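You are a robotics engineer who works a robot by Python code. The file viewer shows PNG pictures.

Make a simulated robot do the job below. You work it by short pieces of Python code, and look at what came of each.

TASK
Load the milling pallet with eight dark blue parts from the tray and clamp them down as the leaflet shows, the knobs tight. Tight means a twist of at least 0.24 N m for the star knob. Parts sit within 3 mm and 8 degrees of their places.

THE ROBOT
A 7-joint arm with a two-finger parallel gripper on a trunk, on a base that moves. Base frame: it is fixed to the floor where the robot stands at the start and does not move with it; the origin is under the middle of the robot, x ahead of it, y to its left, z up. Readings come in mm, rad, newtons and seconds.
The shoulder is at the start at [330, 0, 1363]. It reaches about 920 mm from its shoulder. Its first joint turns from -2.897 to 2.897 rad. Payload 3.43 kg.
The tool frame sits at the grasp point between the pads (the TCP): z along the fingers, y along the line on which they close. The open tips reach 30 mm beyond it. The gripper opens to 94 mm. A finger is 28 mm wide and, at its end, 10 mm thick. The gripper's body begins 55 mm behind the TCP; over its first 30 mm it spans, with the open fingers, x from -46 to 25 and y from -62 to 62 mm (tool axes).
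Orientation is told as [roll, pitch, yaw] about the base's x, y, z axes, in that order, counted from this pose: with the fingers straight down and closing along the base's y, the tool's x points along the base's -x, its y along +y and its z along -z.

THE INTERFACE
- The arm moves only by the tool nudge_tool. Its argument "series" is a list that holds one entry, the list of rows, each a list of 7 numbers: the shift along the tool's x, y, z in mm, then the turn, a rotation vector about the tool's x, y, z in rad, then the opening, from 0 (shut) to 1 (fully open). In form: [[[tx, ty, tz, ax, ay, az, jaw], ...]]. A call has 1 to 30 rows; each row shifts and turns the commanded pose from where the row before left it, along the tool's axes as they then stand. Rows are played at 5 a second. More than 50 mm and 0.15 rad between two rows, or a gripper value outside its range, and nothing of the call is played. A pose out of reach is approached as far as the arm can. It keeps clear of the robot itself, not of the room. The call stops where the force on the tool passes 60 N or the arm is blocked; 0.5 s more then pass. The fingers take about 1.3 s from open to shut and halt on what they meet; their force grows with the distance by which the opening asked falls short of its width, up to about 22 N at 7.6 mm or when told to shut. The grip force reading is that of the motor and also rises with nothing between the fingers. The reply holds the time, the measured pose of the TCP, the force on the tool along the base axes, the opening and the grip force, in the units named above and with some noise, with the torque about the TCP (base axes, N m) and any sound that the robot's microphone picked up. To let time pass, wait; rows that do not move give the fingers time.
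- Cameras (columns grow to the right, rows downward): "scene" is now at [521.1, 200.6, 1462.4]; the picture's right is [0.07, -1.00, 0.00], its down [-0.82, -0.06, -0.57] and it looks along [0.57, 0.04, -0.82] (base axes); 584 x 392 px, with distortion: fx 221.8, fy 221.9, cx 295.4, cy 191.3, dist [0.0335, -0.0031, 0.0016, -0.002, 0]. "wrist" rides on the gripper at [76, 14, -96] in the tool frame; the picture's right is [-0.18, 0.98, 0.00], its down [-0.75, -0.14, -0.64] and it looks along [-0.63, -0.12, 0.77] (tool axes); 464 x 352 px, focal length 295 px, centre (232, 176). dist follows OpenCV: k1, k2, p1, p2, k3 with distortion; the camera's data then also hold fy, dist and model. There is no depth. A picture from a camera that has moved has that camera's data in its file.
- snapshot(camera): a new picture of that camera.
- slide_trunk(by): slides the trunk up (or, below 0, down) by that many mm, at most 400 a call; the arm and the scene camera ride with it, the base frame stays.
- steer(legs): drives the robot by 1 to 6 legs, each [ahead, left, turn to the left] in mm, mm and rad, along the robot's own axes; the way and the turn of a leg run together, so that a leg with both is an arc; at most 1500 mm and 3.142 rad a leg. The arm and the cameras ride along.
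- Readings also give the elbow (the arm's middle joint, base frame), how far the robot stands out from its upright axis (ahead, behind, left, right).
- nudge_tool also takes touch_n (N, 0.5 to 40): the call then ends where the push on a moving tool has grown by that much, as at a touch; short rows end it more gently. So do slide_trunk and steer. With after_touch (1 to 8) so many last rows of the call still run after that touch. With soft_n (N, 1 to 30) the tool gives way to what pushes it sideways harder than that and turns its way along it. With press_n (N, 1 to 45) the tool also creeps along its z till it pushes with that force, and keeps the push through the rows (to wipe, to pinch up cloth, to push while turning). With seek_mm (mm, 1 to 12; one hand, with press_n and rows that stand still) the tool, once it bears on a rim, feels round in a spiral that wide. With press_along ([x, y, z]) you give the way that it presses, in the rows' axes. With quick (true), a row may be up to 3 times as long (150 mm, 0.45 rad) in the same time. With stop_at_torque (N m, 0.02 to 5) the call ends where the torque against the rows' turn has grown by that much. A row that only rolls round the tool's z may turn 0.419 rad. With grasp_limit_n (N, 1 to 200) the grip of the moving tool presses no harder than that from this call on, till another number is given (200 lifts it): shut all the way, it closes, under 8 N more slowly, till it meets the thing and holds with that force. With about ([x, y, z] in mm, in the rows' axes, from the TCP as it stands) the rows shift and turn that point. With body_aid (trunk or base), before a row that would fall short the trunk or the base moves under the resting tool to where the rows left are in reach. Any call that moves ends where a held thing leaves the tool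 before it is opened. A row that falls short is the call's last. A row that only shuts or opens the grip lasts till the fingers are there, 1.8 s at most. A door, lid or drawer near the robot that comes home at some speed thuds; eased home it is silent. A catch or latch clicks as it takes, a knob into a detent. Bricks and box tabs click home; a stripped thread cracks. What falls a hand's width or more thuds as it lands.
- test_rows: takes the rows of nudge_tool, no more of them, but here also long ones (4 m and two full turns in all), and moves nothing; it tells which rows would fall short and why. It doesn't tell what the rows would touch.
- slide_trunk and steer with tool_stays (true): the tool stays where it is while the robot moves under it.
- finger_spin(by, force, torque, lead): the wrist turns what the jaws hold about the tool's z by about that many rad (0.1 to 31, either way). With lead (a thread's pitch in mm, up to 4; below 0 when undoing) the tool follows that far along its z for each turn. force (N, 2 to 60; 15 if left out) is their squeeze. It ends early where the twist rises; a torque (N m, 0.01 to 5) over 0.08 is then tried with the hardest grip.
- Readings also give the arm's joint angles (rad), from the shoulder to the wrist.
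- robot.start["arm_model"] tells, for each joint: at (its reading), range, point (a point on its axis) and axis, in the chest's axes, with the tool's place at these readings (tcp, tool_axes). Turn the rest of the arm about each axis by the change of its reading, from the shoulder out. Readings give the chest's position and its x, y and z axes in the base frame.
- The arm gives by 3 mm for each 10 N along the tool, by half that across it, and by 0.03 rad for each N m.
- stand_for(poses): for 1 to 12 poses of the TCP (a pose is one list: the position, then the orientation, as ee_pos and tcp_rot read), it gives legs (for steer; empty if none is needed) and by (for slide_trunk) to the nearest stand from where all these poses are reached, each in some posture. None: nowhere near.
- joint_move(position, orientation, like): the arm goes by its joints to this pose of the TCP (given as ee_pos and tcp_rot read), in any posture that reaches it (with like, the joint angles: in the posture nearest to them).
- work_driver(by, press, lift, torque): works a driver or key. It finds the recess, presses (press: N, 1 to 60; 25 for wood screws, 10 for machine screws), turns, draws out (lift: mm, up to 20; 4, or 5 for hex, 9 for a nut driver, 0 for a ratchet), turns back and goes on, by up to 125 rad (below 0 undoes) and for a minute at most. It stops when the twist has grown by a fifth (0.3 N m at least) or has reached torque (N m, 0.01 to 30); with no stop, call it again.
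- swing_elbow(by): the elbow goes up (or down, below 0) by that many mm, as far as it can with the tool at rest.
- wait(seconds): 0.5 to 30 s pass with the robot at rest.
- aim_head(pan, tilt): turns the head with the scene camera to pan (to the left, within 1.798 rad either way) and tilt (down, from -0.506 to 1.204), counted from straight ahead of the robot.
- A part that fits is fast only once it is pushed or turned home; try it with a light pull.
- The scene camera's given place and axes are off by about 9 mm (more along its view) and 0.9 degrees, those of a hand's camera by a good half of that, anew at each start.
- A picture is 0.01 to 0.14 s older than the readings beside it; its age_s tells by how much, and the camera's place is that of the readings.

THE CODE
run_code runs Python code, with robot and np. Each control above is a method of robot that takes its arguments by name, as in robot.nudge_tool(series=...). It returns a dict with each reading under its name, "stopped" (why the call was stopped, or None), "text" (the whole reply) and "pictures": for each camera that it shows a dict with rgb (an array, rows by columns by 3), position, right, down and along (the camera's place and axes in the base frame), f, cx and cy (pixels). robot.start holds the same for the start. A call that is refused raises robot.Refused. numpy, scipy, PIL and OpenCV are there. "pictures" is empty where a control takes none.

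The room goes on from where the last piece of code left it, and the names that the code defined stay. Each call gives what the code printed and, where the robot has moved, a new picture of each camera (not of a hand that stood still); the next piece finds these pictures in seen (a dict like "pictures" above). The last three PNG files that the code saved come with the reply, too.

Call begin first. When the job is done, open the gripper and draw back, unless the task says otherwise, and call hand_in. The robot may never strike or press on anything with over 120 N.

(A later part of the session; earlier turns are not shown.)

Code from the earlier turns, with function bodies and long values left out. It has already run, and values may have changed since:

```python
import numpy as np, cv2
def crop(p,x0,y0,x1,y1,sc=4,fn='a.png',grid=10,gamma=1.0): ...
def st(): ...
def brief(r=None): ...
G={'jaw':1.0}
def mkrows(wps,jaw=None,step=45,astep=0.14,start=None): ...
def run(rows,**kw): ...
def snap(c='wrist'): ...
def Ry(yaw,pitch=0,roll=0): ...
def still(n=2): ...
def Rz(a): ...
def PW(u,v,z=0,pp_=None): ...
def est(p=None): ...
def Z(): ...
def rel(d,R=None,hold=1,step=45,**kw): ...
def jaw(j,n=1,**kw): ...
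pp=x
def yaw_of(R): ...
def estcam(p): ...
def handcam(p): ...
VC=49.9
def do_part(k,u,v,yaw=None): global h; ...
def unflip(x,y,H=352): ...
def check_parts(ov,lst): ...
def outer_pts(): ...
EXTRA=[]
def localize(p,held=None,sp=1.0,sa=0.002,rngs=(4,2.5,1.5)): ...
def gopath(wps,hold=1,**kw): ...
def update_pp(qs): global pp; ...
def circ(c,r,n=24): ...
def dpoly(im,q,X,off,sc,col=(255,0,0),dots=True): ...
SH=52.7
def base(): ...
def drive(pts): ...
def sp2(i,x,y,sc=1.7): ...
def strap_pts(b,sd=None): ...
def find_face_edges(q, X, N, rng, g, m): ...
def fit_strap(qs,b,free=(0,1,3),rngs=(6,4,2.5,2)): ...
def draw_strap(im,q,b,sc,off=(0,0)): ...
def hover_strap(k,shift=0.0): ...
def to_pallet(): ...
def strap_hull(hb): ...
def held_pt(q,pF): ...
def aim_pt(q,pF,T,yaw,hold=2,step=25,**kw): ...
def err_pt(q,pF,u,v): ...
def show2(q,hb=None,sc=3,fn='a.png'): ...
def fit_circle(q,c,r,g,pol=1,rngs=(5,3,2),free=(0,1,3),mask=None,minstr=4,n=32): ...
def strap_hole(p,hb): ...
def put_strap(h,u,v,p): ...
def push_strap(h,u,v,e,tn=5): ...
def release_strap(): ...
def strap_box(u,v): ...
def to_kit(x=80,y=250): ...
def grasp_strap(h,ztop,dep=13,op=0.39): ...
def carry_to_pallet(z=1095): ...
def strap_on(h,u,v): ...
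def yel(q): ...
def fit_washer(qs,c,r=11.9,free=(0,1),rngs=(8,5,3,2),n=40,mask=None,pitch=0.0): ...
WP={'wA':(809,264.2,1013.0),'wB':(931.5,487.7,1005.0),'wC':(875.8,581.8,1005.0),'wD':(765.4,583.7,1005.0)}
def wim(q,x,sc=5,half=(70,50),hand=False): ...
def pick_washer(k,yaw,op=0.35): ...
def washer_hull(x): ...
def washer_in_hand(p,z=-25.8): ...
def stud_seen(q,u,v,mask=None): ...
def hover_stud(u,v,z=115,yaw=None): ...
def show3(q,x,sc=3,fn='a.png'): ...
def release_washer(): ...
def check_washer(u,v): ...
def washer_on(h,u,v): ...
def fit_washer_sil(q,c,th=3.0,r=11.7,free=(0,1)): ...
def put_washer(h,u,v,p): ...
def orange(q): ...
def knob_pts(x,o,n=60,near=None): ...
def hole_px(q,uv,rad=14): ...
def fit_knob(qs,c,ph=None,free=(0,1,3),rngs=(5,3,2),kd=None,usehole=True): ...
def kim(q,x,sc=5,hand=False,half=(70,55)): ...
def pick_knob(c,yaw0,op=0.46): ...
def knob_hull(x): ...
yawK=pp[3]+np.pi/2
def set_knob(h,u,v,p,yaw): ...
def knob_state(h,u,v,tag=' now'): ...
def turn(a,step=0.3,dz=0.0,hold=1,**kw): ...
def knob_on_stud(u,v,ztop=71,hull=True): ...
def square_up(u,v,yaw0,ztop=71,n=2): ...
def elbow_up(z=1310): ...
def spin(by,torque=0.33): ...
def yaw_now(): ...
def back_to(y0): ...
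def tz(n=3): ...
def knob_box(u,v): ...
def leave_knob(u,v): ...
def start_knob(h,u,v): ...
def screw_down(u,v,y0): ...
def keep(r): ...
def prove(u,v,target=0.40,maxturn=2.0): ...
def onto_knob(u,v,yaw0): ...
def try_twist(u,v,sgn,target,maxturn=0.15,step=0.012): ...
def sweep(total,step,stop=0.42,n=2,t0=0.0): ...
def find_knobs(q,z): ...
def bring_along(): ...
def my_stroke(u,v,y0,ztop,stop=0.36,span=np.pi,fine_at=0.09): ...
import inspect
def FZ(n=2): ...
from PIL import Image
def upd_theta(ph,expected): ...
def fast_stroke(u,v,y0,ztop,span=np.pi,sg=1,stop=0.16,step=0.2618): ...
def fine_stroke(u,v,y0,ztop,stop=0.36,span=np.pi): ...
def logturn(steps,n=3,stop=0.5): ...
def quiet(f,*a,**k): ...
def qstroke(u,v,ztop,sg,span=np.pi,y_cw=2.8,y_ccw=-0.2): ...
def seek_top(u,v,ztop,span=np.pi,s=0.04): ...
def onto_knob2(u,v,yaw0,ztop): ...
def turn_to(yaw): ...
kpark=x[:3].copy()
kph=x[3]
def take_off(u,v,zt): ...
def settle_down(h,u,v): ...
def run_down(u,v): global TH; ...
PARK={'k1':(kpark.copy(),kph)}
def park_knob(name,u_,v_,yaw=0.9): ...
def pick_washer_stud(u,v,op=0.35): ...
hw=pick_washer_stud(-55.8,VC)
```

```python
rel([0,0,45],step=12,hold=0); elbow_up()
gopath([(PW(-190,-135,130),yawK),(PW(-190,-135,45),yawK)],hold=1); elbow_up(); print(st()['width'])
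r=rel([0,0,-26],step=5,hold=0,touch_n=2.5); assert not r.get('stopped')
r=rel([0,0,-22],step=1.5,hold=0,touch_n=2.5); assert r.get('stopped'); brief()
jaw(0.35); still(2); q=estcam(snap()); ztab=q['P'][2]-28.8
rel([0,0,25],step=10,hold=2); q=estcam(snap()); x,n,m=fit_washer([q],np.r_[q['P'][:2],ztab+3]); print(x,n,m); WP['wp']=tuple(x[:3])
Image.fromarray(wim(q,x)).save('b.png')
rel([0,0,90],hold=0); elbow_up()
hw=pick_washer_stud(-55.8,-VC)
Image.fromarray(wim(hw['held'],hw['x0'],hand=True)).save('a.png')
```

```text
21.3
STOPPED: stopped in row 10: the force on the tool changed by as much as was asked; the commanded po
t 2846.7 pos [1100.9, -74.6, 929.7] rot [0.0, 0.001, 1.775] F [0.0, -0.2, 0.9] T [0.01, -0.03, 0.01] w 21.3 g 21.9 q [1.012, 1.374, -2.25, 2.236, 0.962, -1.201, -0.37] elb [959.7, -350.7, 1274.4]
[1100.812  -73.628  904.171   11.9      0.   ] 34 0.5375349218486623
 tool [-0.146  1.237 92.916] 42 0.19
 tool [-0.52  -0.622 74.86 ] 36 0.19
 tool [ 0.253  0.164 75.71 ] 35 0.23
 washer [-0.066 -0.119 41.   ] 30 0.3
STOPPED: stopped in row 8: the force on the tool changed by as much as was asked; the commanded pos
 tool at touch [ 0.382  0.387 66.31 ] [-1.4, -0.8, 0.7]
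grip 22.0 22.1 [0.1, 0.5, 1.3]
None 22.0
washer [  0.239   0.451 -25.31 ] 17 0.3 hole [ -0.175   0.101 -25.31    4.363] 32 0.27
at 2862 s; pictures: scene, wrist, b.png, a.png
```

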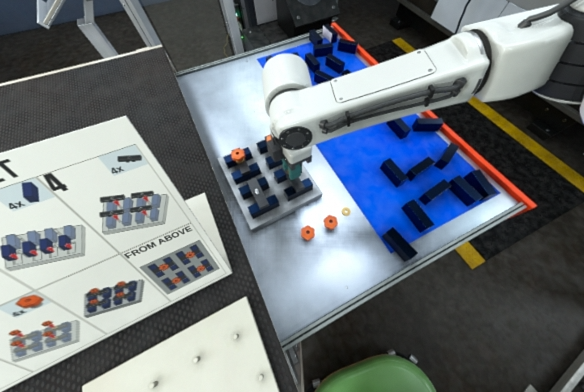

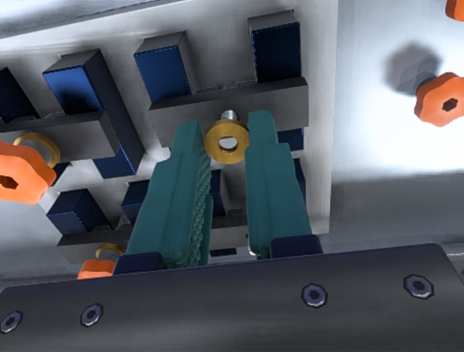

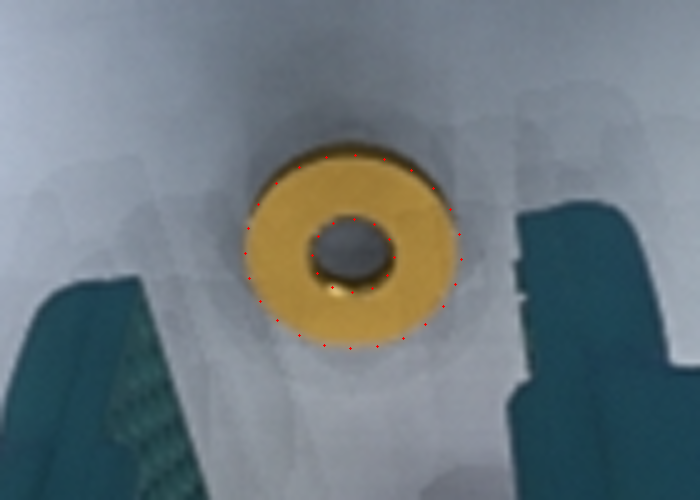

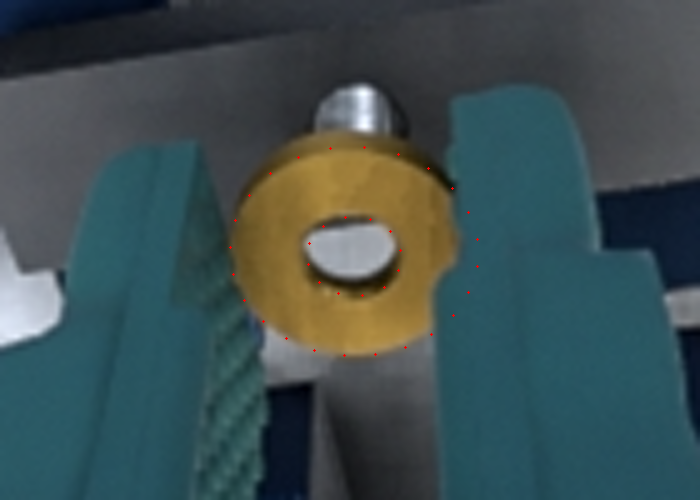

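```python
def put_washer2(h,u,v):
    assert st()['width']>18
    x=h['x0'].copy(); x[0]-=0.35; held=washer_hull(x); pF=x[:3]; yaw=yawK; h['x']=x
    P_,_=est(); gopath([((P_[0],P_[1],max(P_[2],PW(0,0,125)[2])),yaw_now()),(PW(u,v,125),yaw),(PW(u,v,100),yaw)],hold=2)
    assert st()['width']>18
    q=localize(snap(),held,sp=2,sa=0.003,rngs=(6,4,2.5,1.5))
    aim_pt(q,pF,PW(u,v,SH+9),yaw,step=8)
    for k in range(3):
        for it in range(4):
            q=localize(snap(),held,sp=1.5); e=err_pt(q,pF,u,v); print(' low',e,q['n'],round(q['m'],2))
            if (np.abs(e[:2]).max()<0.5) or it==3: break
            aim_pt(q,pF,PW(u,v,SH+7.5),yaw)
        r=rel([0,0,-e[2]+38],hold=0,step=2,touch_n=2.5)
        q=localize(snap(),held,sp=1.5); e=err_pt(q,pF,u,v); print(' end',e,q['n'],round(q['m'],2),st()['wrist_force'],st()['width']); h['end']=q
        if e[2]<54: break
        aim_pt(q,pF,PW(u,v,SH+8),yaw)
    for k in range(2):
        if 43.5<e[2]<54:
            d=-Rz(pp[3])@np.r_[e[:2]*0.7,0]; rel(d,hold=1)
            r=rel([0,0,-e[2]+38],hold=0,step=2,touch_n=3.5)
            q=localize(snap(),held,sp=1.5); e=err_pt(q,pF,u,v); print(' end',e,q['n'],round(q['m'],2),st()['wrist_force'],st()['width']); h['end']=q
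    if e[2]<43.5:
        jaw(0.35); still(1); rel([0,0,28],step=10,hold=2); Image.fromarray(check_washer(u,v)).save('a.png'); rel([0,0,35],hold=0); return True
    return False
print(put_washer2(hw,-55.8,VC))
```

```text
low [-0.188 -0.977 60.939] 39 0.14
 low [ 0.132  0.674 60.53 ] 32 0.11
 low [-0.243 -0.154 60.076] 29 0.11
STOPPED: stopped in row 5: the force on the tool changed by as much as was asked; the commanded pos
 end [ 0.169 -0.028 53.84 ] 34 0.15 [-1.1, 0.5, -0.7] 22.0
STOPPED: stopped in row 8: the force on the tool changed by as much as was asked; the commanded pos
 end [ 0.207  0.086 41.176] 28 0.21 [-1.1, 0.3, 1.6] 22.0
washer on pallet [ 0.754  1.726 39.061] 34 0.09
True
at 2873 s; pictures: scene, wrist, a.png
```

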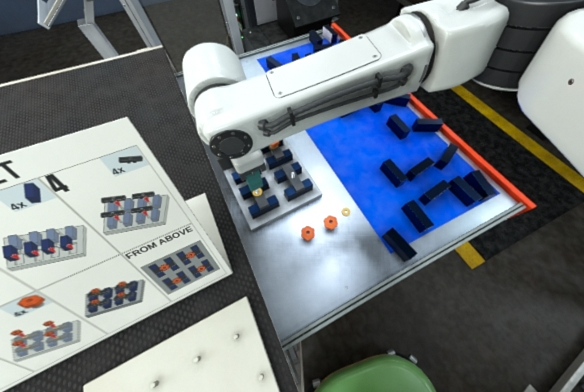

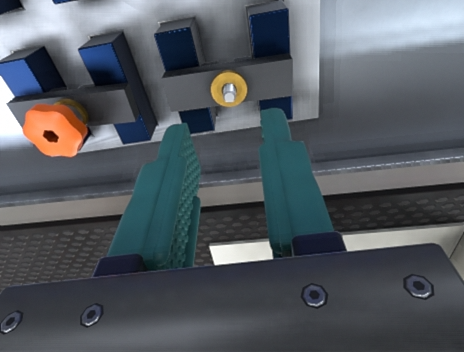

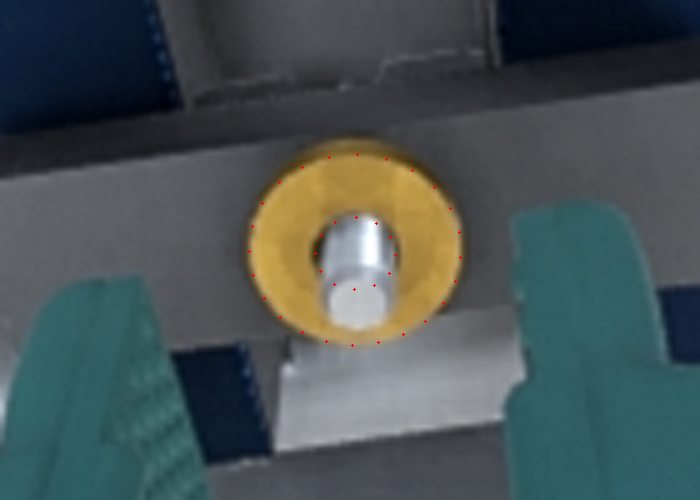

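```python
def pick_washer_tab(c,yaw,op=0.35):
    c=np.array(c,float); G['jaw']=op; P_,_=est(); h={}; zt=PW(0,0,128)[2]
    gopath([((P_[0],P_[1],max(P_[2],zt)),yaw_now()),((c[0],c[1],zt),yaw),((c[0],c[1],c[2]+55),yaw)],hold=2); elbow_up()
    q=estcam(snap()); x,n,m=fit_washer([q],c); print('hover',x,n,round(m,2))
    if n<15 or m>0.8: raise RuntimeError('poor fit')
    run(mkrows([((x[0],x[1],c[2]+37),Ry(yaw))],start=(q['P'],q['R']),step=15)+[Z()]*3)
    q=estcam(snap()); x,n,m=fit_washer([q],x[:3],rngs=(4,3,2)); d=x[:2]-q['P'][:2]; print('second',x,d,n,round(m,2))
    if np.abs(d).max()>3: raise RuntimeError('off')
    if np.abs(d).max()>0.6: rel([d[0],d[1],0],hold=2)
    r=rel([0,0,c[2]+20-q['P'][2]],hold=0,step=1.5,touch_n=2.5)
    if not r.get('stopped'): raise RuntimeError('no touch')
    zt=estcam(snap())['P'][2]; print('tool above washer top',zt-c[2],st()['wrist_force'])
    if zt-c[2]>28: raise RuntimeError('touched high')
    jaw(0.0); still(3); h['w']=st()['width']; print('grip',st()['width'],st()['grip_force'],st()['wrist_force'])
    if not 20<h['w']<26: raise RuntimeError('odd width')
    rel([0,0,6],step=3,hold=0); keep(robot.wait(seconds=1)); rel([0,0,14],step=5,hold=0); keep(robot.wait(seconds=1)); h['held']=snap()
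    h['x0']=washer_in_hand(h['held'],z=-25.5); return h
hw=pick_washer_tab(WP['wp'],yawK)
Image.fromarray(wim(hw['held'],hw['x0'],hand=True)).save('b.png')
rel([0,0,100],step=15,hold=0); elbow_up()
print(put_washer2(hw,-55.8,-VC))
```

```text
hover [1101.892  -74.066  904.171   11.9      0.   ] 33 0.66
second [1100.857  -74.57   904.171   11.9      0.   ] [-0.805  0.322] 34 0.66
STOPPED: stopped in row 10: the force on the tool changed by as much as was asked; the commanded po
tool above washer top 25.580737993685716 [-0.5, -0.8, 1.0]
grip 21.5 22.3 [-1.8, 0.6, 0.9]
washer [ -0.44   -0.764 -25.5  ] 11 0.33 hole [ -0.499   0.156 -25.5     4.419] 32 0.19
 low [-0.168  0.03  60.967] 48 0.2
STOPPED: stopped in row 11: the force on the tool changed by as much as was asked; the commanded po
 end [-0.471 -0.154 42.526] 46 0.24 [0.7, -0.3, -0.8] 21.5
washer on pallet [-0.601  1.833 38.598] 34 0.19
True
at 2897 s; pictures: scene, wrist, b.png, a.png
```

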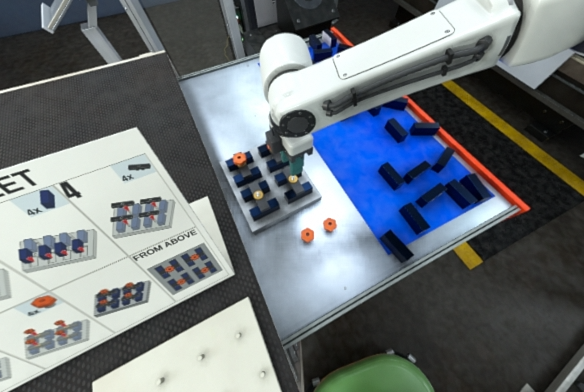

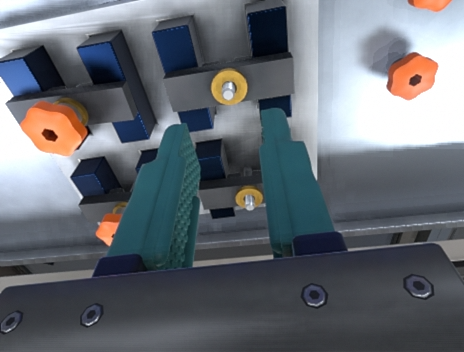

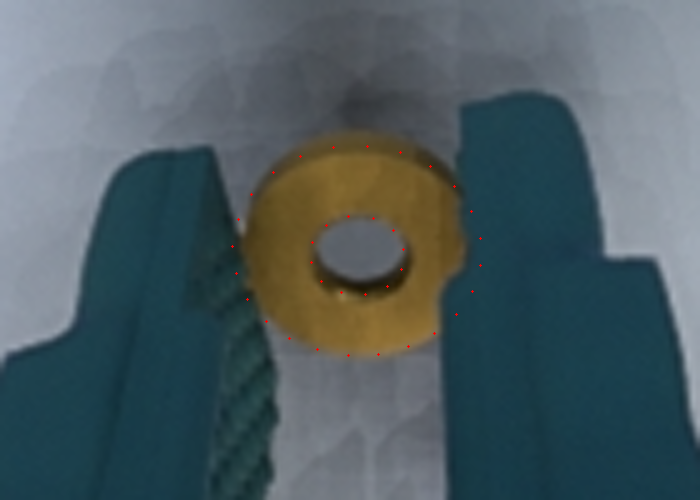

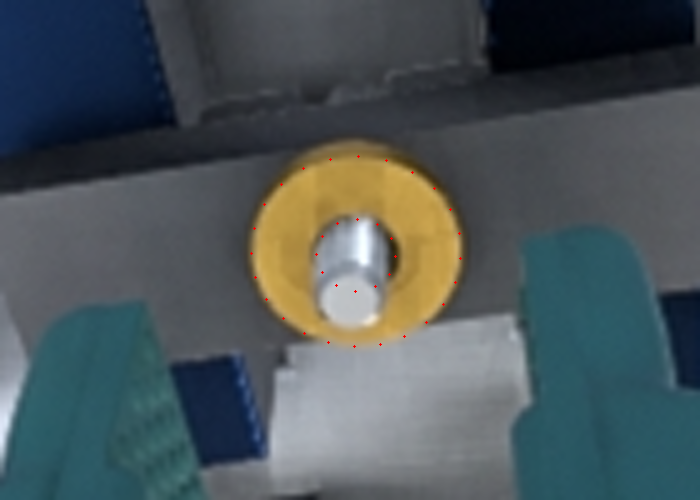

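```python
src=inspect.getsource(pick_knob).replace('def pick_knob(','def pick_knob_tab(').replace('1095','1052').replace("G['jaw']=0.7","G['jaw']=0.6").replace("c[2]+50),yaw0)],hold=2)","c[2]+50),yaw0)],hold=2); elbow_up()").replace('seconds=3','seconds=1').replace('seconds=2','seconds=1')
exec(src)
def fit_on(h,u,v):
    rel([0,0,PW(0,0,135)[2]-est()[0][2]],step=15,hold=0); elbow_up()
    gopath([(PW(u,v,135),yawK)],hold=3); p=snap(); assert 28<st()['width']<36
    e=set_knob(h,u,v,p,yawK)
    for k in range(4):
        if e[2]>52: raise RuntimeError('on the tip')
        e=settle_down(h,u,v); Fb,Tb,Pb=FZ(3); q,x,loc=knob_on_stud(u,v,73.5)
        if loc[2]<73.9 or e[2]<46.3: return True
        d=np.r_[Fb[:2]/max(np.hypot(*Fb[:2]),1e-6)*0.6,0.8] if np.hypot(*Fb[:2])>1.2 else np.r_[(Rz(pp[3])@np.r_[-e[:2],0])[:2],0.8]
        rel(d,hold=2); e=knob_state(h,u,v)
    return False
h=pick_knob_tab(PARK['k3'][0],yawK)
u,v=-55.8,VC
ok=fit_on(h,u,v); print(ok)
```

```text
hover [1072.096   42.245  927.391    0.743] 62 0.49 yaw 1.7901693517851873
second [1072.653   42.481  927.391    0.73 ] [0.917 0.382] -0.012 62 0.5
second [1072.487   42.129  927.391    0.73 ] [-0.927  1.379] -0.012 60 0.63
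second [1072.316   41.699  927.391    0.731] [-0.132 -0.459] -0.011 62 0.56
grip 30.7 21.8 [-0.4, -0.2, 2.3] zt -15.60601967768821
t 2909.4 pos [1072.1, 42.9, 962.3] rot [-0.004, 0.004, 1.789] F [0.1, 0.9, -0.2] T [-0.05, -0.02, 0.02] w 30.7 g 21.9 q [0.693, 1.414, -2.224, 2.33, 0.974, -1.241, 0.0] elb [1040.1, -270.8, 1296.7]
in hand [ -0.416   0.058 -15.606   1.041] 37 0.29
free z [  1.45   -0.362 -19.254   1.044] 45 0.16
 low [ 0.561 -1.332 56.425] 27 0.15 [-0.58   0.37   0.185] [-0.001 -0.003  1.772]
 low [ 0.477  0.642 57.422] 35 0.19 [-0.754  1.612 -0.492] [0.004 0.005 1.772]
 low [-0.808  0.314 55.904] 27 0.17 [-0.735  0.691 -0.523] [ 0.001 -0.003  1.772]
 low [ 0.662 -0.421 55.772] 32 0.14 [-0.791  0.921 -0.231] [-0.    -0.004  1.781]
STOPPED: stopped in row 8: the force on the tool changed by as much as was asked; the commanded pos
 now [ 0.035  0.033 46.78 ] 28 0.09 yaw 1.781 F [-2.3, -1.6, 0.2] T [-0.04, -0.06, -0.01] w 30.7 q7 -0.209
2 [-0.9  0.   3.5] [-0.05 -0.03 -0.02]
 now [ 0.043  0.034 46.78 ] 28 0.1 yaw 1.781 F [-0.9, 0.0, 3.5] T [-0.05, -0.03, -0.02] w 30.7 q7 -0.211
knob top [-0.043  0.009 73.101] bottom 46.6 phase 0.744 41 0.32 | tool [ 0.066  0.521 89.203] yaw 1.781 28 0.09
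True
at 2923 s; pictures: scene, wrist
```

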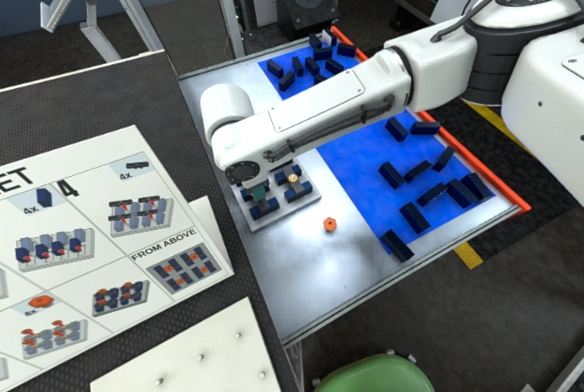

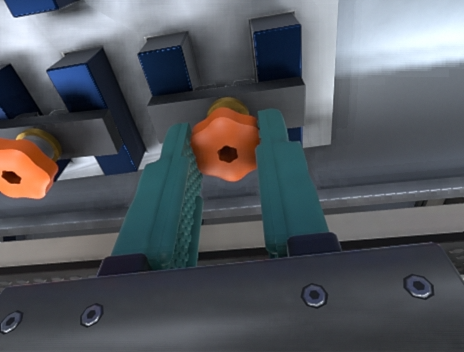

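```python
zt=run_down(u,v)
lg,zt=fine_stroke(u,v,2.8,zt,stop=0.38,span=1.3)
```

```text
knob top [-0.04   0.008 73.18 ] bottom 46.68 phase 0.753 61 0.31 | tool [ 0.298  0.583 88.784] yaw 1.781 23 0.18
  theta -0.01 -> 3.14 top 72.59 T 0.04 F [-0.6, -0.7, 4.2]
  theta 3.13 -> 6.27 top 71.89 T -0.02 F [3.2, 0.5, 1.5]
  theta 6.25 -> 9.39 top 71.43 T -0.02 F [0.2, 0.3, 3.1]
  theta 9.37 -> 12.51 top 70.69 T 0.04 F [-1.4, 3.8, 0.5]
  theta 12.47 -> 15.61 top 70.01 T 0.03 F [-3.8, 1.4, 1.1]
  theta 15.61 -> 18.75 top 69.48 T -0.02 F [-4.3, 1.1, 1.8]
  theta 18.71 -> 21.85 top 69.03 T -0.04 F [0.3, 1.8, 1.0]
  theta 21.85 -> 23.95 top 68.43 T 0.01 F [-1.6, -0.5, 1.7]
knob top [ 0.017  0.027 68.02 ] bottom 41.52 phase 0.891 61 0.46 | tool [ 0.12   0.915 83.941] yaw 2.974 23 0.3
knob top [ 0.049  0.077 67.991] bottom 41.49 phase 0.897 61 0.49 | tool [ 0.348  0.093 84.292] yaw 2.984 21 0.36
  24.06:0.06 24.18:0.03 24.30:0.06 24.42:0.07 24.48:0.06 24.60:0.07 24.66:0.05 24.78:0.05 24.90:0.05 25.02:0.06 25.14:0.06 25.24:0.10
  side 3.2 Fz 0.9
at 3016 s; pictures: scene, wrist
```

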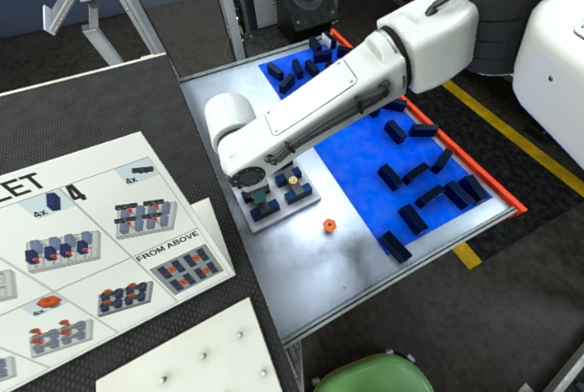

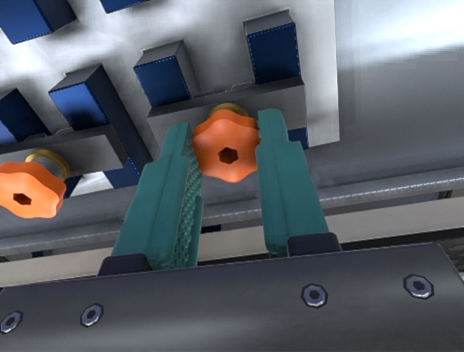

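```python
lg=logturn([0.2]*8+[0.04]*2+[0.015]*16,n=2,stop=0.36); print(tz(4))
jaw(0.5); still(2); q,x,loc=knob_on_stud(u,v,67.2); leave_knob(u,v); elbow_up()
h=pick_knob_tab(PARK['k1'][0],yawK)
u,v=-55.8,-VC
ok=fit_on(h,u,v); print(ok)
```

```text
25.44:0.09 25.64:0.11 25.84:0.10 26.04:0.11 26.24:0.14 26.44:0.13 26.64:0.17 26.84:0.18 26.88:0.23 26.92:0.18 26.94:0.17 26.95:0.17 26.97:0.18 26.98:0.18 27.00:0.17 27.01:0.18 27.03:0.21 27.04:0.21 27.06:0.20 27.07:0.21 27.09:0.17 27.10:0.22 27.12:0.20 27.13:0.22 27.15:0.18 27.16:0.41
  side 2.1 Fz 1.3
0.39
knob top [ 0.078  0.106 67.14 ] bottom 40.64 phase 0.846 62 0.28 | tool [-0.364 -0.147 84.636] yaw -0.239 39 0.27
hover [1081.811  -20.637  927.391    0.89 ] 65 0.33 yaw 1.9376146654868092
second [1080.876  -19.73   927.391    0.908] [-0.361 -0.376] 0.016 61 0.66
second [1080.533  -20.203  927.391    0.899] [-1.138 -0.628] 0.009 61 0.62
second [1081.578  -19.899  927.391    0.903] [-0.458 -0.304] 0.013 61 0.5
grip 30.4 21.9 [-0.2, 0.0, -0.1] zt -17.608680627317653
t 3065.4 pos [1081.4, -19.8, 963.4] rot [-0.001, 0.003, 1.937] F [0.5, 0.8, -0.6] T [0.0, 0.01, 0.0] w 30.4 g 22.4 q [0.789, 1.552, -2.33, 2.339, 0.972, -1.07, -0.227] elb [1024.3, -305.7, 1347.8]
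in hand [  0.293  -0.206 -17.609   0.01 ] 45 0.22
free z [  1.37   -0.481 -19.646   0.007] 45 0.19
 low [-0.649 -1.056 56.44 ] 47 0.24 [-0.373  1.023 -0.522] [-0.002 -0.002  1.777]
 low [ 0.537 -0.317 56.671] 44 0.19 [-0.313  0.813 -0.945] [0.006 0.001 1.773]
 low [-0.755 -0.572 55.989] 42 0.22 [ 0.192  0.59  -0.182] [0.006 0.001 1.773]
 low [ 0.038  0.568 56.021] 50 0.3 [-0.084  1.006  0.021] [-0.006 -0.002  1.771]
STOPPED: stopped in row 9: the force on the tool changed by as much as was asked; the commanded pos
 now [-0.306  0.212 45.708] 44 0.23 yaw 1.772 F [-1.7, 0.3, 1.5] T [-0.04, 0.07, 0.02] w 30.4 q7 -0.335
3 [-2.4 -1.8  4. ] [-0.05  0.09  0.03]
 now [-0.317  0.225 45.725] 42 0.26 yaw 1.772 F [-2.4, -1.8, 4.0] T [-0.05, 0.09, 0.03] w 30.4 q7 -0.337
knob top [-0.436  0.094 72.392] bottom 45.89 phase 0.743 43 0.27 | tool [-0.421  0.82  90.147] yaw 1.772 42 0.25
True
at 3080 s; pictures: scene, wrist
```

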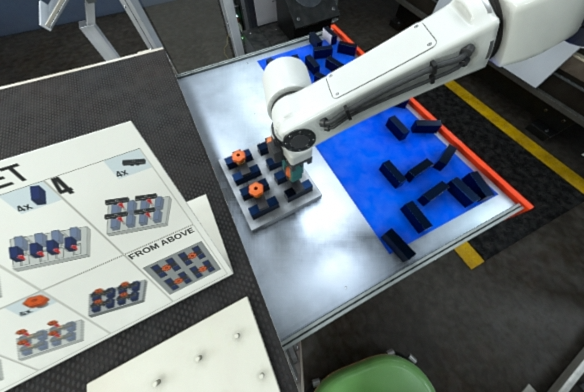

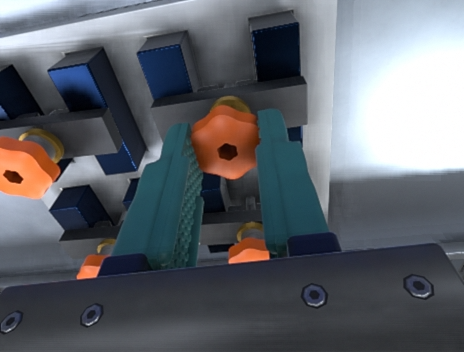

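```python
zt=run_down(u,v)
lg,zt=fine_stroke(u,v,2.8,zt,stop=0.38,span=1.3)
```

```text
knob top [-0.318  0.068 72.395] bottom 45.9 phase 0.743 62 0.3 | tool [-0.15   0.696 89.652] yaw 1.77 36 0.22
  theta -0.05 -> 3.09 top 73.31 T 0.02 F [-1.5, -1.5, 4.2]
  theta 3.06 -> 6.2 top 73.0 T 0.04 F [-2.9, -3.5, 1.9]
  theta 6.15 -> 9.28 top 72.54 T -0.01 F [-0.5, -4.1, 0.3]
  theta 9.22 -> 12.36 top 71.75 T -0.02 F [-1.1, -0.7, 1.8]
  theta 12.32 -> 15.46 top 71.15 T 0.03 F [-3.4, -2.9, 3.1]
  theta 15.42 -> 18.56 top 70.29 T 0.01 F [1.7, -2.4, 2.7]
  theta 18.57 -> 21.72 top 70.02 T 0.04 F [1.9, -4.0, 1.0]
  theta 21.67 -> 23.77 top 69.36 T 0.04 F [-2.7, -1.4, 4.3]
knob top [-0.085 -0.209 68.953] bottom 42.45 phase 0.036 61 0.43 | tool [-0.34   0.703 84.386] yaw -3.133 26 0.13
knob top [-0.079 -0.204 68.899] bottom 42.4 phase 0.038 61 0.42 | tool [ 0.14   0.151 84.894] yaw -3.111 25 0.14
  23.86:0.05 23.98:0.03 24.10:0.05 24.22:0.03 24.34:0.07 24.40:0.06 24.52:0.06 24.64:0.07 24.76:0.07 24.82:0.08 24.88:0.09 24.94:0.07 25.04:0.08
  side 2.4 Fz 0.0
at 3175 s; pictures: scene, wrist
```

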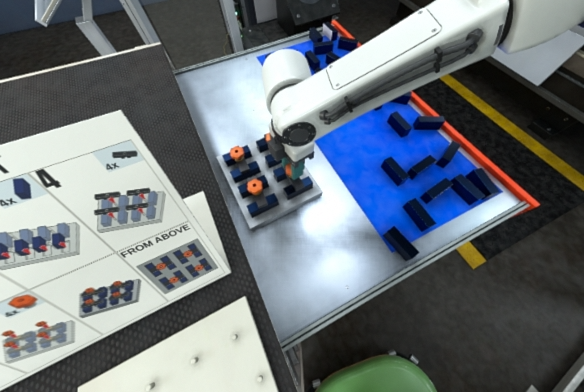

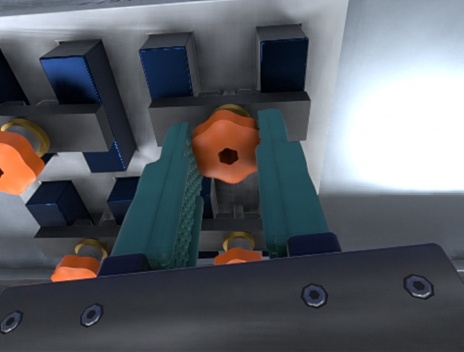

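```python
lg=logturn([0.2]*8+[0.03]*3+[0.015]*30,n=2,stop=0.36); print(tz(4)); brief()
q,x,loc=knob_on_stud(u,v,67.2)
```

```text
25.24:0.06 25.44:0.10 25.64:0.11 25.84:0.12 26.04:0.15 26.24:0.15 26.44:0.17 26.64:0.17 26.67:0.17 26.70:0.18 26.73:0.17 26.75:0.18 26.76:0.18 26.78:0.15 26.79:0.18 26.81:0.17 26.82:0.17 26.84:0.17 26.85:0.15 26.87:0.17 26.88:0.18 26.90:0.20 26.91:0.16 26.93:0.21 26.94:0.15 26.96:0.16 26.97:0.21 26.99:0.22 27.00:0.20 27.02:0.18 27.03:0.17 27.05:0.52
  side 2.8 Fz 0.1
0.4725
t 3212.5 pos [1215.2, 37.1, 1008.1] rot [0.002, 0.004, -0.118] F [-0.1, 0.1, 0.5] T [0.05, 0.0, 0.43] w 30.6 g 21.8 q [0.613, 1.578, -1.972, 2.002, 1.405, -1.203, 1.531] elb [1070.3, -250.2, 1336.7]
knob top [ 0.218  0.382 67.218] bottom 40.72 phase 0.952 44 0.38 | tool [-0.379  0.413 83.821] yaw -0.117 37 0.35
at 3213 s; pictures: scene, wrist
```

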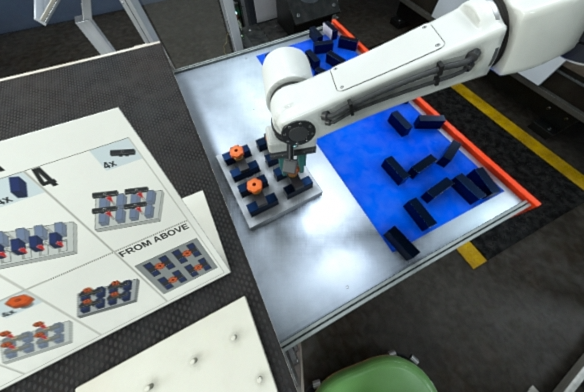

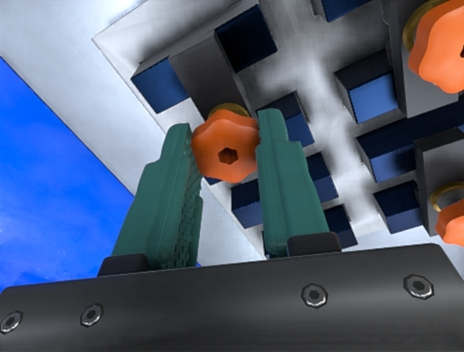

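```python
jaw(0.5); still(2); leave_knob(u,v); elbow_up()
u,v=55.8,-VC
q,x,loc=onto_knob2(u,v,0.0,67.5); TH={'ph0':x[3],'th':0.0}
jaw(0.0); still(2)
lg=logturn([-0.015]*2+[-0.1]*4+[-0.25]*2,n=2,stop=0.55)
zt=67.8
for i in range(7):
    r,zt=qstroke(u,v,zt,-1)
    if r.get('stopped'): break
h=take_off(u,v,zt)
park_knob('k4',-195,-60,yaw=yawK)
EXTRA[:]=EXTRA[:4]+[knob_box(55.8,VC),knob_box(-55.8,-VC),knob_box(-55.8,VC)]
```

```text
knob top [-0.031 -0.068 67.753] bottom 41.25 phase 0.834 64 0.17 | tool [  1.679   0.796 100.471] yaw 0.001 23 0.16
knob top [ 0.207  0.299 67.487] bottom 40.99 phase 0.836 62 0.55 | tool [-1.475 -0.139 84.772] yaw -0.217 30 0.18
knob top [ 0.166  0.236 67.725] bottom 41.23 phase 0.845 62 0.59 | tool [ 0.297  0.273 83.656] yaw -0.208 21 0.11
knob top [ 0.165  0.235 67.737] bottom 41.24 phase 0.841 62 0.6 | tool [ 0.301  0.274 83.662] yaw -0.208 21 0.11
  -0.01:-0.27 -0.03:-0.33 -0.13:-0.26 -0.23:-0.16 -0.33:-0.11 -0.43:-0.12 -0.68:-0.05 -0.93:-0.03
  side 2.4 Fz 1.3
  theta -0.91 -> -4.05 top 67.23 T -0.06 F [3.9, -1.8, 0.5]
  theta -4.09 -> -7.24 top 68.27 T -0.0 F [4.5, 1.1, -4.0]
  theta -7.21 -> -10.35 top 68.61 T -0.02 F [-1.7, -3.3, -1.3]
  theta -10.36 -> -13.51 top 69.08 T -0.02 F [-2.9, -1.0, -0.9]
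  theta -13.51 -> -16.66 top 69.8 T 0.0 F [-1.7, -0.7, -4.3]
  theta -16.65 -> -19.8 top 70.57 T 0.04 F [-1.5, -0.9, 0.4]
  theta -19.85 -> -23.0 top 71.44 T -0.0 F [4.7, -1.1, 0.7]
knob top [-0.099 -0.118 71.883] bottom 45.38 phase 0.755 62 0.48 | tool [-1.78   0.163 87.984] yaw -0.303 17 0.23
knob top [ 0.352  0.415 71.84 ] bottom 45.34 phase 0.754 63 0.34 | tool [-0.425  1.807 88.39 ] yaw -0.289 18 0.15
knob top [ 0.112  0.139 72.027] bottom 45.53 phase 0.79 61 0.58 | tool [ 1.32  -1.709 86.354] yaw -0.29 20 0.21
STOPPED: it has come off its thread and is still held
['fingers rolled: -4.014', 'strokes: 2', 'stopped: it has come off its thread and is still held']
t 3306.8 pos [1324.2, 57.6, 1017.5] rot [-0.004, 0.001, -2.559] F [-0.2, 1.2, -0.3] T [0.01, 0.0, 0.04] w 30.3 g 21.4 q [0.428, 1.452, -1.819, 1.518, 1.466, -1.316, -2.611] elb [1093.7, -183.8, 1307.3]
in hand [ -2.273   0.388 -14.328   0.055] 44 0.86
free z [ -0.024  -0.176 -17.705   0.021] 44 0.26
STOPPED: stopped in row 2: the held thing left the tool; the commanded pose is now the measured one
Traceback (most recent call last):
  File "code169", line 10, in <module>
    h=take_off(u,v,zt)
  File "code148", line 13, in take_off
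    run([[0,0,-10,0,0,0,0.0]]*4+[Z()]); brief()
    ~~~^^^^^^^^^^^^^^^^^^^^^^^^^^^^^^^
  File "code9", line 5, in run
    r=keep(robot.nudge_tool(series=[rows[i:i+30]],**kw))
  File "code109", line 10, in keep
    if 'left the tool' in r['stopped']: raise RuntimeError('DROPPED')
                                        ^^^^^^^^^^^^^^^^^^^^^^^^^^^^^
RuntimeError: DROPPED
at 3310 s; pictures: scene, wrist
```

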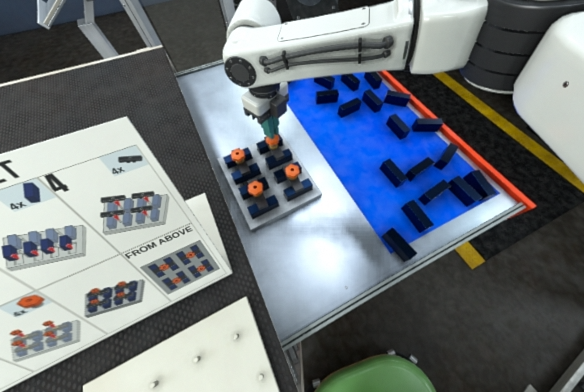

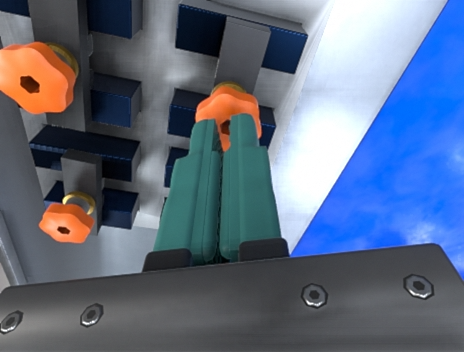

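```python
brief()
r=robot.nudge_tool(series=[[[0,0,-8,0,0,0,0.0],[0,0,-8,0,0,0,0.0],[0,0,0,0,0,0,0.0]]]); print(r['stopped'],r['text'].split('\n')[-2:]); keep(r)
jaw(0.6); still(2); brief()
q,x,loc=knob_on_stud(u,v,75)
crop(q,160,20,300,160,6,'a.png',grid=0)
```

```text
t 3310.0 pos [1326.3, 58.1, 1038.9] rot [-0.004, 0.001, -2.559] F [-0.3, -0.4, -0.2] T [-0.01, 0.02, 0.0] w 4.8 g 0.0 q [0.435, 1.475, -1.787, 1.538, 1.484, -1.351, -2.606] elb [1095.2, -185.7, 1320.0]
None ['chest axes: [[1.0, -0.0051, -0.0002], [0.0051, 1.0, 0.0], [0.0002, 0.0, 1.0]]', 'head pan, tilt: [-0.3, 1.1]']
t 3312.5 pos [1325.1, 58.6, 1054.5] rot [-0.006, 0.001, -2.559] F [-0.5, 0.3, -0.8] T [0.0, -0.01, -0.03] w 56.2 g 0.1 q [0.443, 1.494, -1.765, 1.557, 1.499, -1.374, -2.601] elb [1092.1, -191.9, 1326.3]
knob top [-0.009  0.051 72.984] bottom 46.48 phase 0.582 61 0.45 | tool [ -0.648  -0.053 129.782] yaw -2.558 47 0.25
at 3313 s; pictures: scene, wrist, a.png
```

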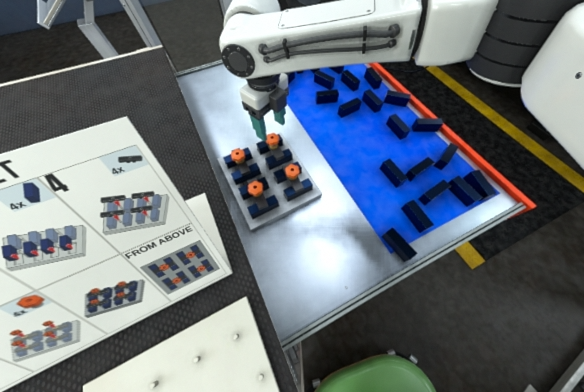

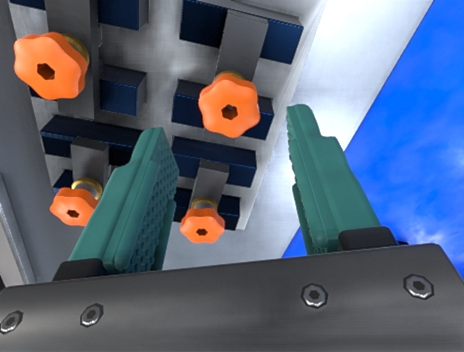

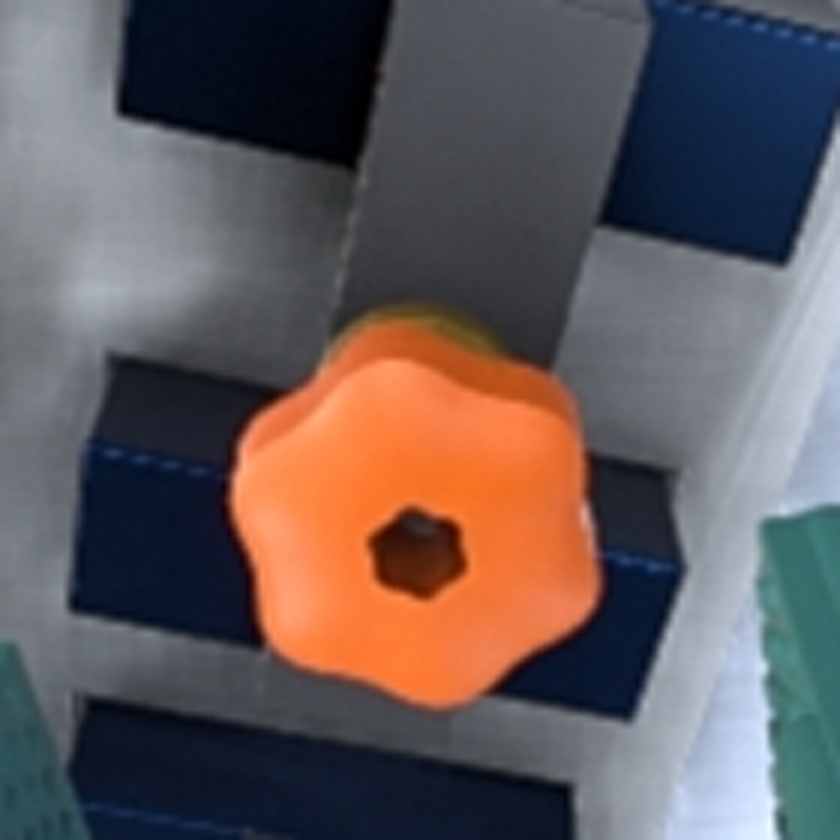

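```python
G['jaw']=0.5; turn_to(2.8); elbow_up()
q,x,loc=onto_knob2(u,v,2.8,72.9); TH={'ph0':x[3],'th':0.0}
r,zt=qstroke(u,v,72.9,1)
def take_off2(u,v,zt,y0=1.3):
    jaw(0.5); back_to(y0); q,x,loc=square_up(u,v,y0,zt,n=4); zt_=loc[2]-(q['P'][2]-pp[2])
    r=keep(robot.finger_spin(by=-6.0,lead=-1.25)); print(r['text'].split('\n')[-3:])
    assert 'come off' in r['stopped']
    G['jaw']=0.0; still(2); brief()
    p=snap(); x,n,m=fit_knob([handcam(p)],[0,0,zt_],0.0); print('in hand',x[:4],n,round(m,2))
    keep(robot.wait(seconds=2))
    r=run([[0,0,-2,0,0,0,0.0]]*6+[Z()],touch_n=5); assert not r.get('stopped')
    keep(robot.wait(seconds=3))
    p=snap(); x,n,m=fit_knob([handcam(p)],[0,0,zt_],0.0); print('in hand',x[:4],n,round(m,2)); assert n>30
    return {'hx':x}
h=take_off2(u,v,zt); brief()
```

```text
knob top [-0.031 -0.035 72.644] bottom 46.14 phase 0.575 60 0.16 | tool [  0.637   1.062 110.286] yaw 2.801 65 0.14
knob top [-0.005 -0.004 72.75 ] bottom 46.25 phase 0.595 62 0.43 | tool [ 0.105  0.15  90.108] yaw 2.674 62 0.23
knob top [-0.016 -0.013 72.743] bottom 46.24 phase 0.596 62 0.39 | tool [ 0.099  0.145 90.107] yaw 2.674 62 0.23
  theta 0.0 -> 3.14 top 72.77 T 0.02 F [3.7, 1.2, -0.2]
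knob top [ 0.089 -0.032 72.061] bottom 45.56 phase 0.591 62 0.18 | tool [ 0.06  -0.647 89.198] yaw 1.629 37 0.35
knob top [ 0.115 -0.042 72.178] bottom 45.68 phase 0.594 61 0.23 | tool [-0.369 -0.432 88.283] yaw 1.634 42 0.28
knob top [ 0.063 -0.023 72.141] bottom 45.64 phase 0.594 61 0.21 | tool [-0.403 -0.379 88.176] yaw 1.634 43 0.34
STOPPED: it has come off its thread and is still held
['fingers rolled: -5.236', 'strokes: 3', 'stopped: it has come off its thread and is still held']
t 3349.1 pos [1327.4, 58.0, 1018.8] rot [-0.001, -0.003, -2.554] F [-0.4, 0.0, 0.0] T [0.0, -0.01, -0.03] w 30.6 g 21.7 q [0.431, 1.34, -1.721, 1.491, 1.349, -1.408, -2.641] elb [1088.6, -178.8, 1285.2]
in hand [  0.579   0.032 -16.035   1.046] 44 0.3
in hand [  0.606  -0.081 -16.035   0.016] 45 0.26
t 3355.7 pos [1326.7, 59.3, 1030.7] rot [-0.001, -0.003, -2.554] F [-0.4, 0.5, -0.2] T [-0.04, -0.02, -0.02] w 30.5 g 21.3 q [0.435, 1.354, -1.705, 1.506, 1.361, -1.426, -2.634] elb [1087.6, -184.6, 1290.3]
at 3356 s; pictures: scene, wrist
```

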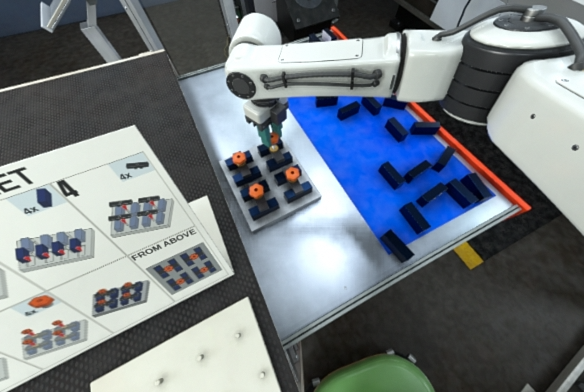

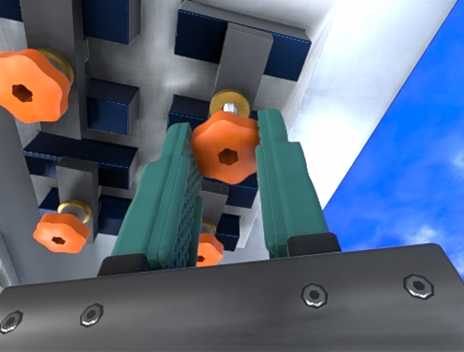

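```python
run([[0,0,-8,0,0,0,0.0]]*4+[Z()]); brief()
park_knob('k4',-195,-60,yaw=yawK)
EXTRA[:]=EXTRA[:4]+[knob_box(55.8,VC),knob_box(-55.8,-VC),knob_box(-55.8,VC)]
elbow_up()
hw=pick_washer_stud(55.8,-VC)
Image.fromarray(wim(hw['held'],hw['x0'],hand=True)).save('a.png')
```

```text
t 3356.9 pos [1327.6, 59.3, 1063.4] rot [-0.001, -0.003, -2.554] F [-0.2, -0.7, 0.2] T [0.0, -0.03, 0.02] w 30.5 g 21.9 q [0.445, 1.393, -1.663, 1.539, 1.395, -1.477, -2.623] elb [1091.2, -186.3, 1308.7]
STOPPED: stopped in row 10: the force on the tool changed by as much as was asked; the commanded po
2 [-1.4 -0.3  4.4] [1082.4   -0.2  943.6]
[1081.496    0.927  927.391    0.719] 62 0.5706025673553805 [1081.947   -0.205  943.198]
 tool [ 1.882  0.894 91.422] 37 0.23
 tool [ 0.735 -0.264 76.803] 28 0.26
 tool [-0.335 -0.079 75.319] 29 0.24
 washer [-0.295  1.113 41.   ] 34 0.34
STOPPED: stopped in row 8: the force on the tool changed by as much as was asked; the commanded pos
 tool at touch [-0.363 -0.542 66.557] [-0.5, -1.2, 1.9]
grip 20.7 22.1 [0.6, 0.2, 2.1]
None 20.7
washer [  1.223   0.291 -25.557] 16 0.23 hole [  0.887  -0.001 -25.557   4.474] 32 0.22
at 3388 s; pictures: scene, wrist, a.png
```

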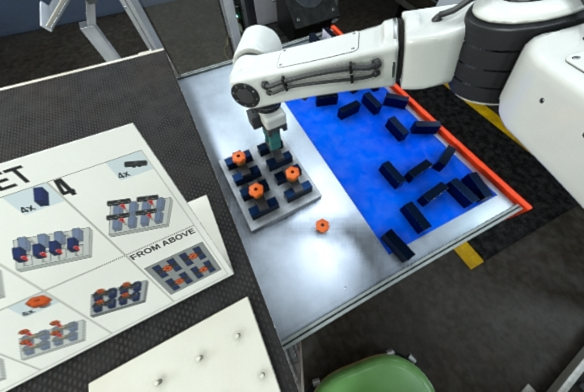

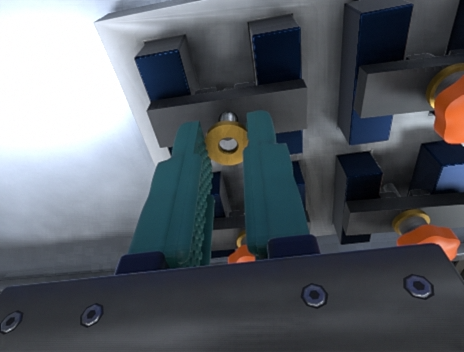

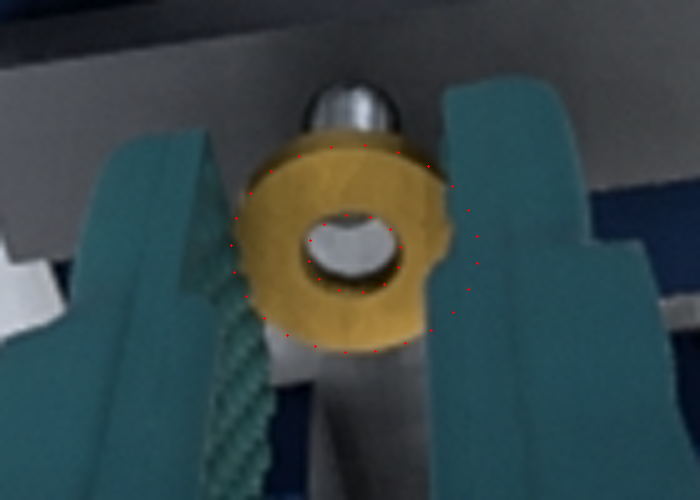

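```python
def park_washer():
    rel([0,0,42],step=12,hold=0); elbow_up()
    gopath([(PW(0,-135,125),yawK),(PW(-190,-135,125),yawK),(PW(-190,-135,45),yawK)],hold=1); elbow_up(); print(st()['width']); assert st()['width']>18
    r=rel([0,0,-26],step=5,hold=0,touch_n=2.5); assert not r.get('stopped')
    r=rel([0,0,-22],step=1.5,hold=0,touch_n=2.5); assert r.get('stopped'); brief()
    jaw(0.35); still(2); q=estcam(snap())
    rel([0,0,25],step=10,hold=2); q=estcam(snap()); x,n,m=fit_washer([q],np.r_[q['P'][:2],904.2]); print(x,n,m); WP['wp']=tuple(x[:3])
    rel([0,0,80],hold=0); elbow_up()
park_washer()
h=pick_knob_tab(PARK['k4'][0],yawK)
u,v=55.8,-VC
ok=fit_on(h,u,v); print(ok)
```

```text
20.7
STOPPED: stopped in row 11: the force on the tool changed by as much as was asked; the commanded po
t 3396.7 pos [1101.6, -73.6, 929.6] rot [0.001, 0.0, 1.775] F [0.6, 0.3, 1.7] T [-0.04, 0.01, -0.01] w 20.7 g 21.7 q [1.031, 1.363, -2.222, 2.25, 0.972, -1.232, -0.387] elb [952.5, -355.6, 1267.9]
[1101.235  -73.859  904.2     11.9      0.   ] 34 0.5479145895498072
hover [1082.345   -0.197  927.391    0.261] 27 0.16 yaw 1.3081806087231416
Traceback (most recent call last):
  File "code173", line 10, in <module>
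    h=pick_knob_tab(PARK['k4'][0],yawK)
RuntimeError: poor fit
at 3403 s; pictures: scene, wrist
```

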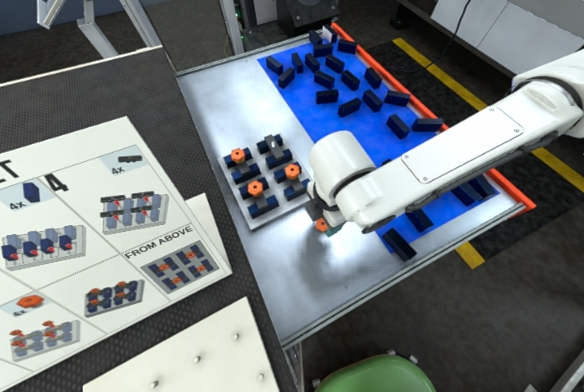

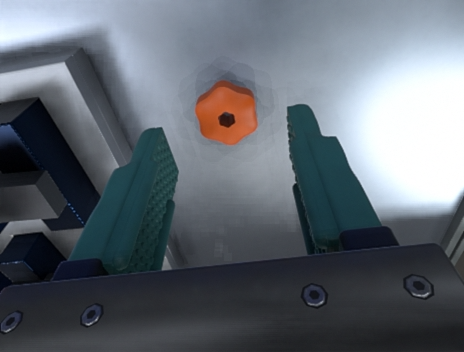

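```python
src2=src.replace('def pick_knob_tab(c,yaw0,op=0.46)','def pick_knob_tab(c,yaw0,op=0.46,ph=None)').replace("x,n,m=fit_knob([q],c); yaw","x,n,m=fit_knob([q],c,ph); yaw")
exec(src2)
h=pick_knob_tab(PARK['k4'][0],yawK,ph=PARK['k4'][1])
u,v=55.8,-VC
ok=fit_on(h,u,v); print(ok)
```

```text
hover [1081.59    -0.175  927.391    0.729] 62 0.42 yaw 1.7764332696287801
second [1081.294    0.028  927.391    0.72 ] [0.718 0.774] -0.003 62 0.7
second [1081.765    1.226  927.391    0.724] [-0.537  0.453] 0.001 62 0.55
second [1081.596    0.614  927.391    0.72 ] [0.253 0.212] -0.003 62 0.48
grip 30.8 22.5 [-0.2, -0.7, 0.3] zt -17.236189354693465
t 3413.9 pos [1080.9, 1.3, 963.4] rot [0.0, -0.003, 1.77] F [0.5, -0.2, -0.8] T [-0.01, -0.02, 0.02] w 30.8 g 21.9 q [0.815, 1.457, -2.213, 2.356, 1.009, -1.22, -0.094] elb [1014.5, -310.0, 1299.1]
in hand [  0.251  -0.109 -17.236   0.008] 45 0.29
free z [  1.547  -0.414 -19.673   0.008] 45 0.15
 low [-0.531  1.001 58.297] 39 0.22 [-0.55   0.713  0.45 ] [-0.002 -0.004  1.78 ]
 low [ 0.001 -0.295 55.879] 39 0.26 [-0.269  1.322  0.485] [0.004 0.004 1.78 ]
STOPPED: stopped in row 6: the force on the tool changed by as much as was asked; the commanded pos
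 now [-0.042 -0.915 50.913] 33 0.19 yaw 1.78 F [-0.3, 0.7, -0.2] T [0.0, 0.0, 0.0] w 30.8 q7 -0.658
3 [0.3 1.5 3.1] [0.11 0.   0.  ]
 now [-0.006 -0.234 49.741] 40 0.26 yaw 1.78 F [0.3, 1.5, 3.1] T [0.11, 0.0, 0.0] w 30.8 q7 -0.66
knob top [ 0.058 -0.011 76.142] bottom 49.64 phase 0.749 43 0.15 | tool [-0.072 -0.501 93.79 ] yaw 1.78 39 0.23
 now [ 0.063 -0.202 49.778] 35 0.14 yaw 1.78 F [-0.2, 1.7, 1.1] T [0.01, 0.01, 0.04] w 30.8 q7 -0.658
0 [-0.2  2.7  2.7] [0.1  0.   0.01]
 now [ 0.048  0.065 49.57 ] 38 0.24 yaw 1.781 F [-0.2, 2.7, 2.7] T [0.1, 0.0, 0.01] w 30.8 q7 -0.66
knob top [-0.005  0.001 76.304] bottom 49.8 phase 0.745 44 0.14 | tool [-0.074 -0.204 93.517] yaw 1.78 38 0.23
 now [ 0.091  0.14  49.561] 36 0.18 yaw 1.78 F [-1.0, 1.8, 1.2] T [0.07, 0.04, 0.01] w 30.8 q7 -0.66
10 [-1.2 -0.5  3.1] [0.04 0.05 0.03]
 now [ 0.111  0.807 45.035] 36 0.33 yaw 1.78 F [-1.2, -0.5, 3.1] T [0.04, 0.05, 0.03] w 30.4 q7 -0.66
knob top [-0.086  0.017 72.882] bottom 46.38 phase 0.741 41 0.25 | tool [ 0.065  0.68  89.025] yaw 1.78 34 0.27
True
at 3445 s; pictures: scene, wrist
```

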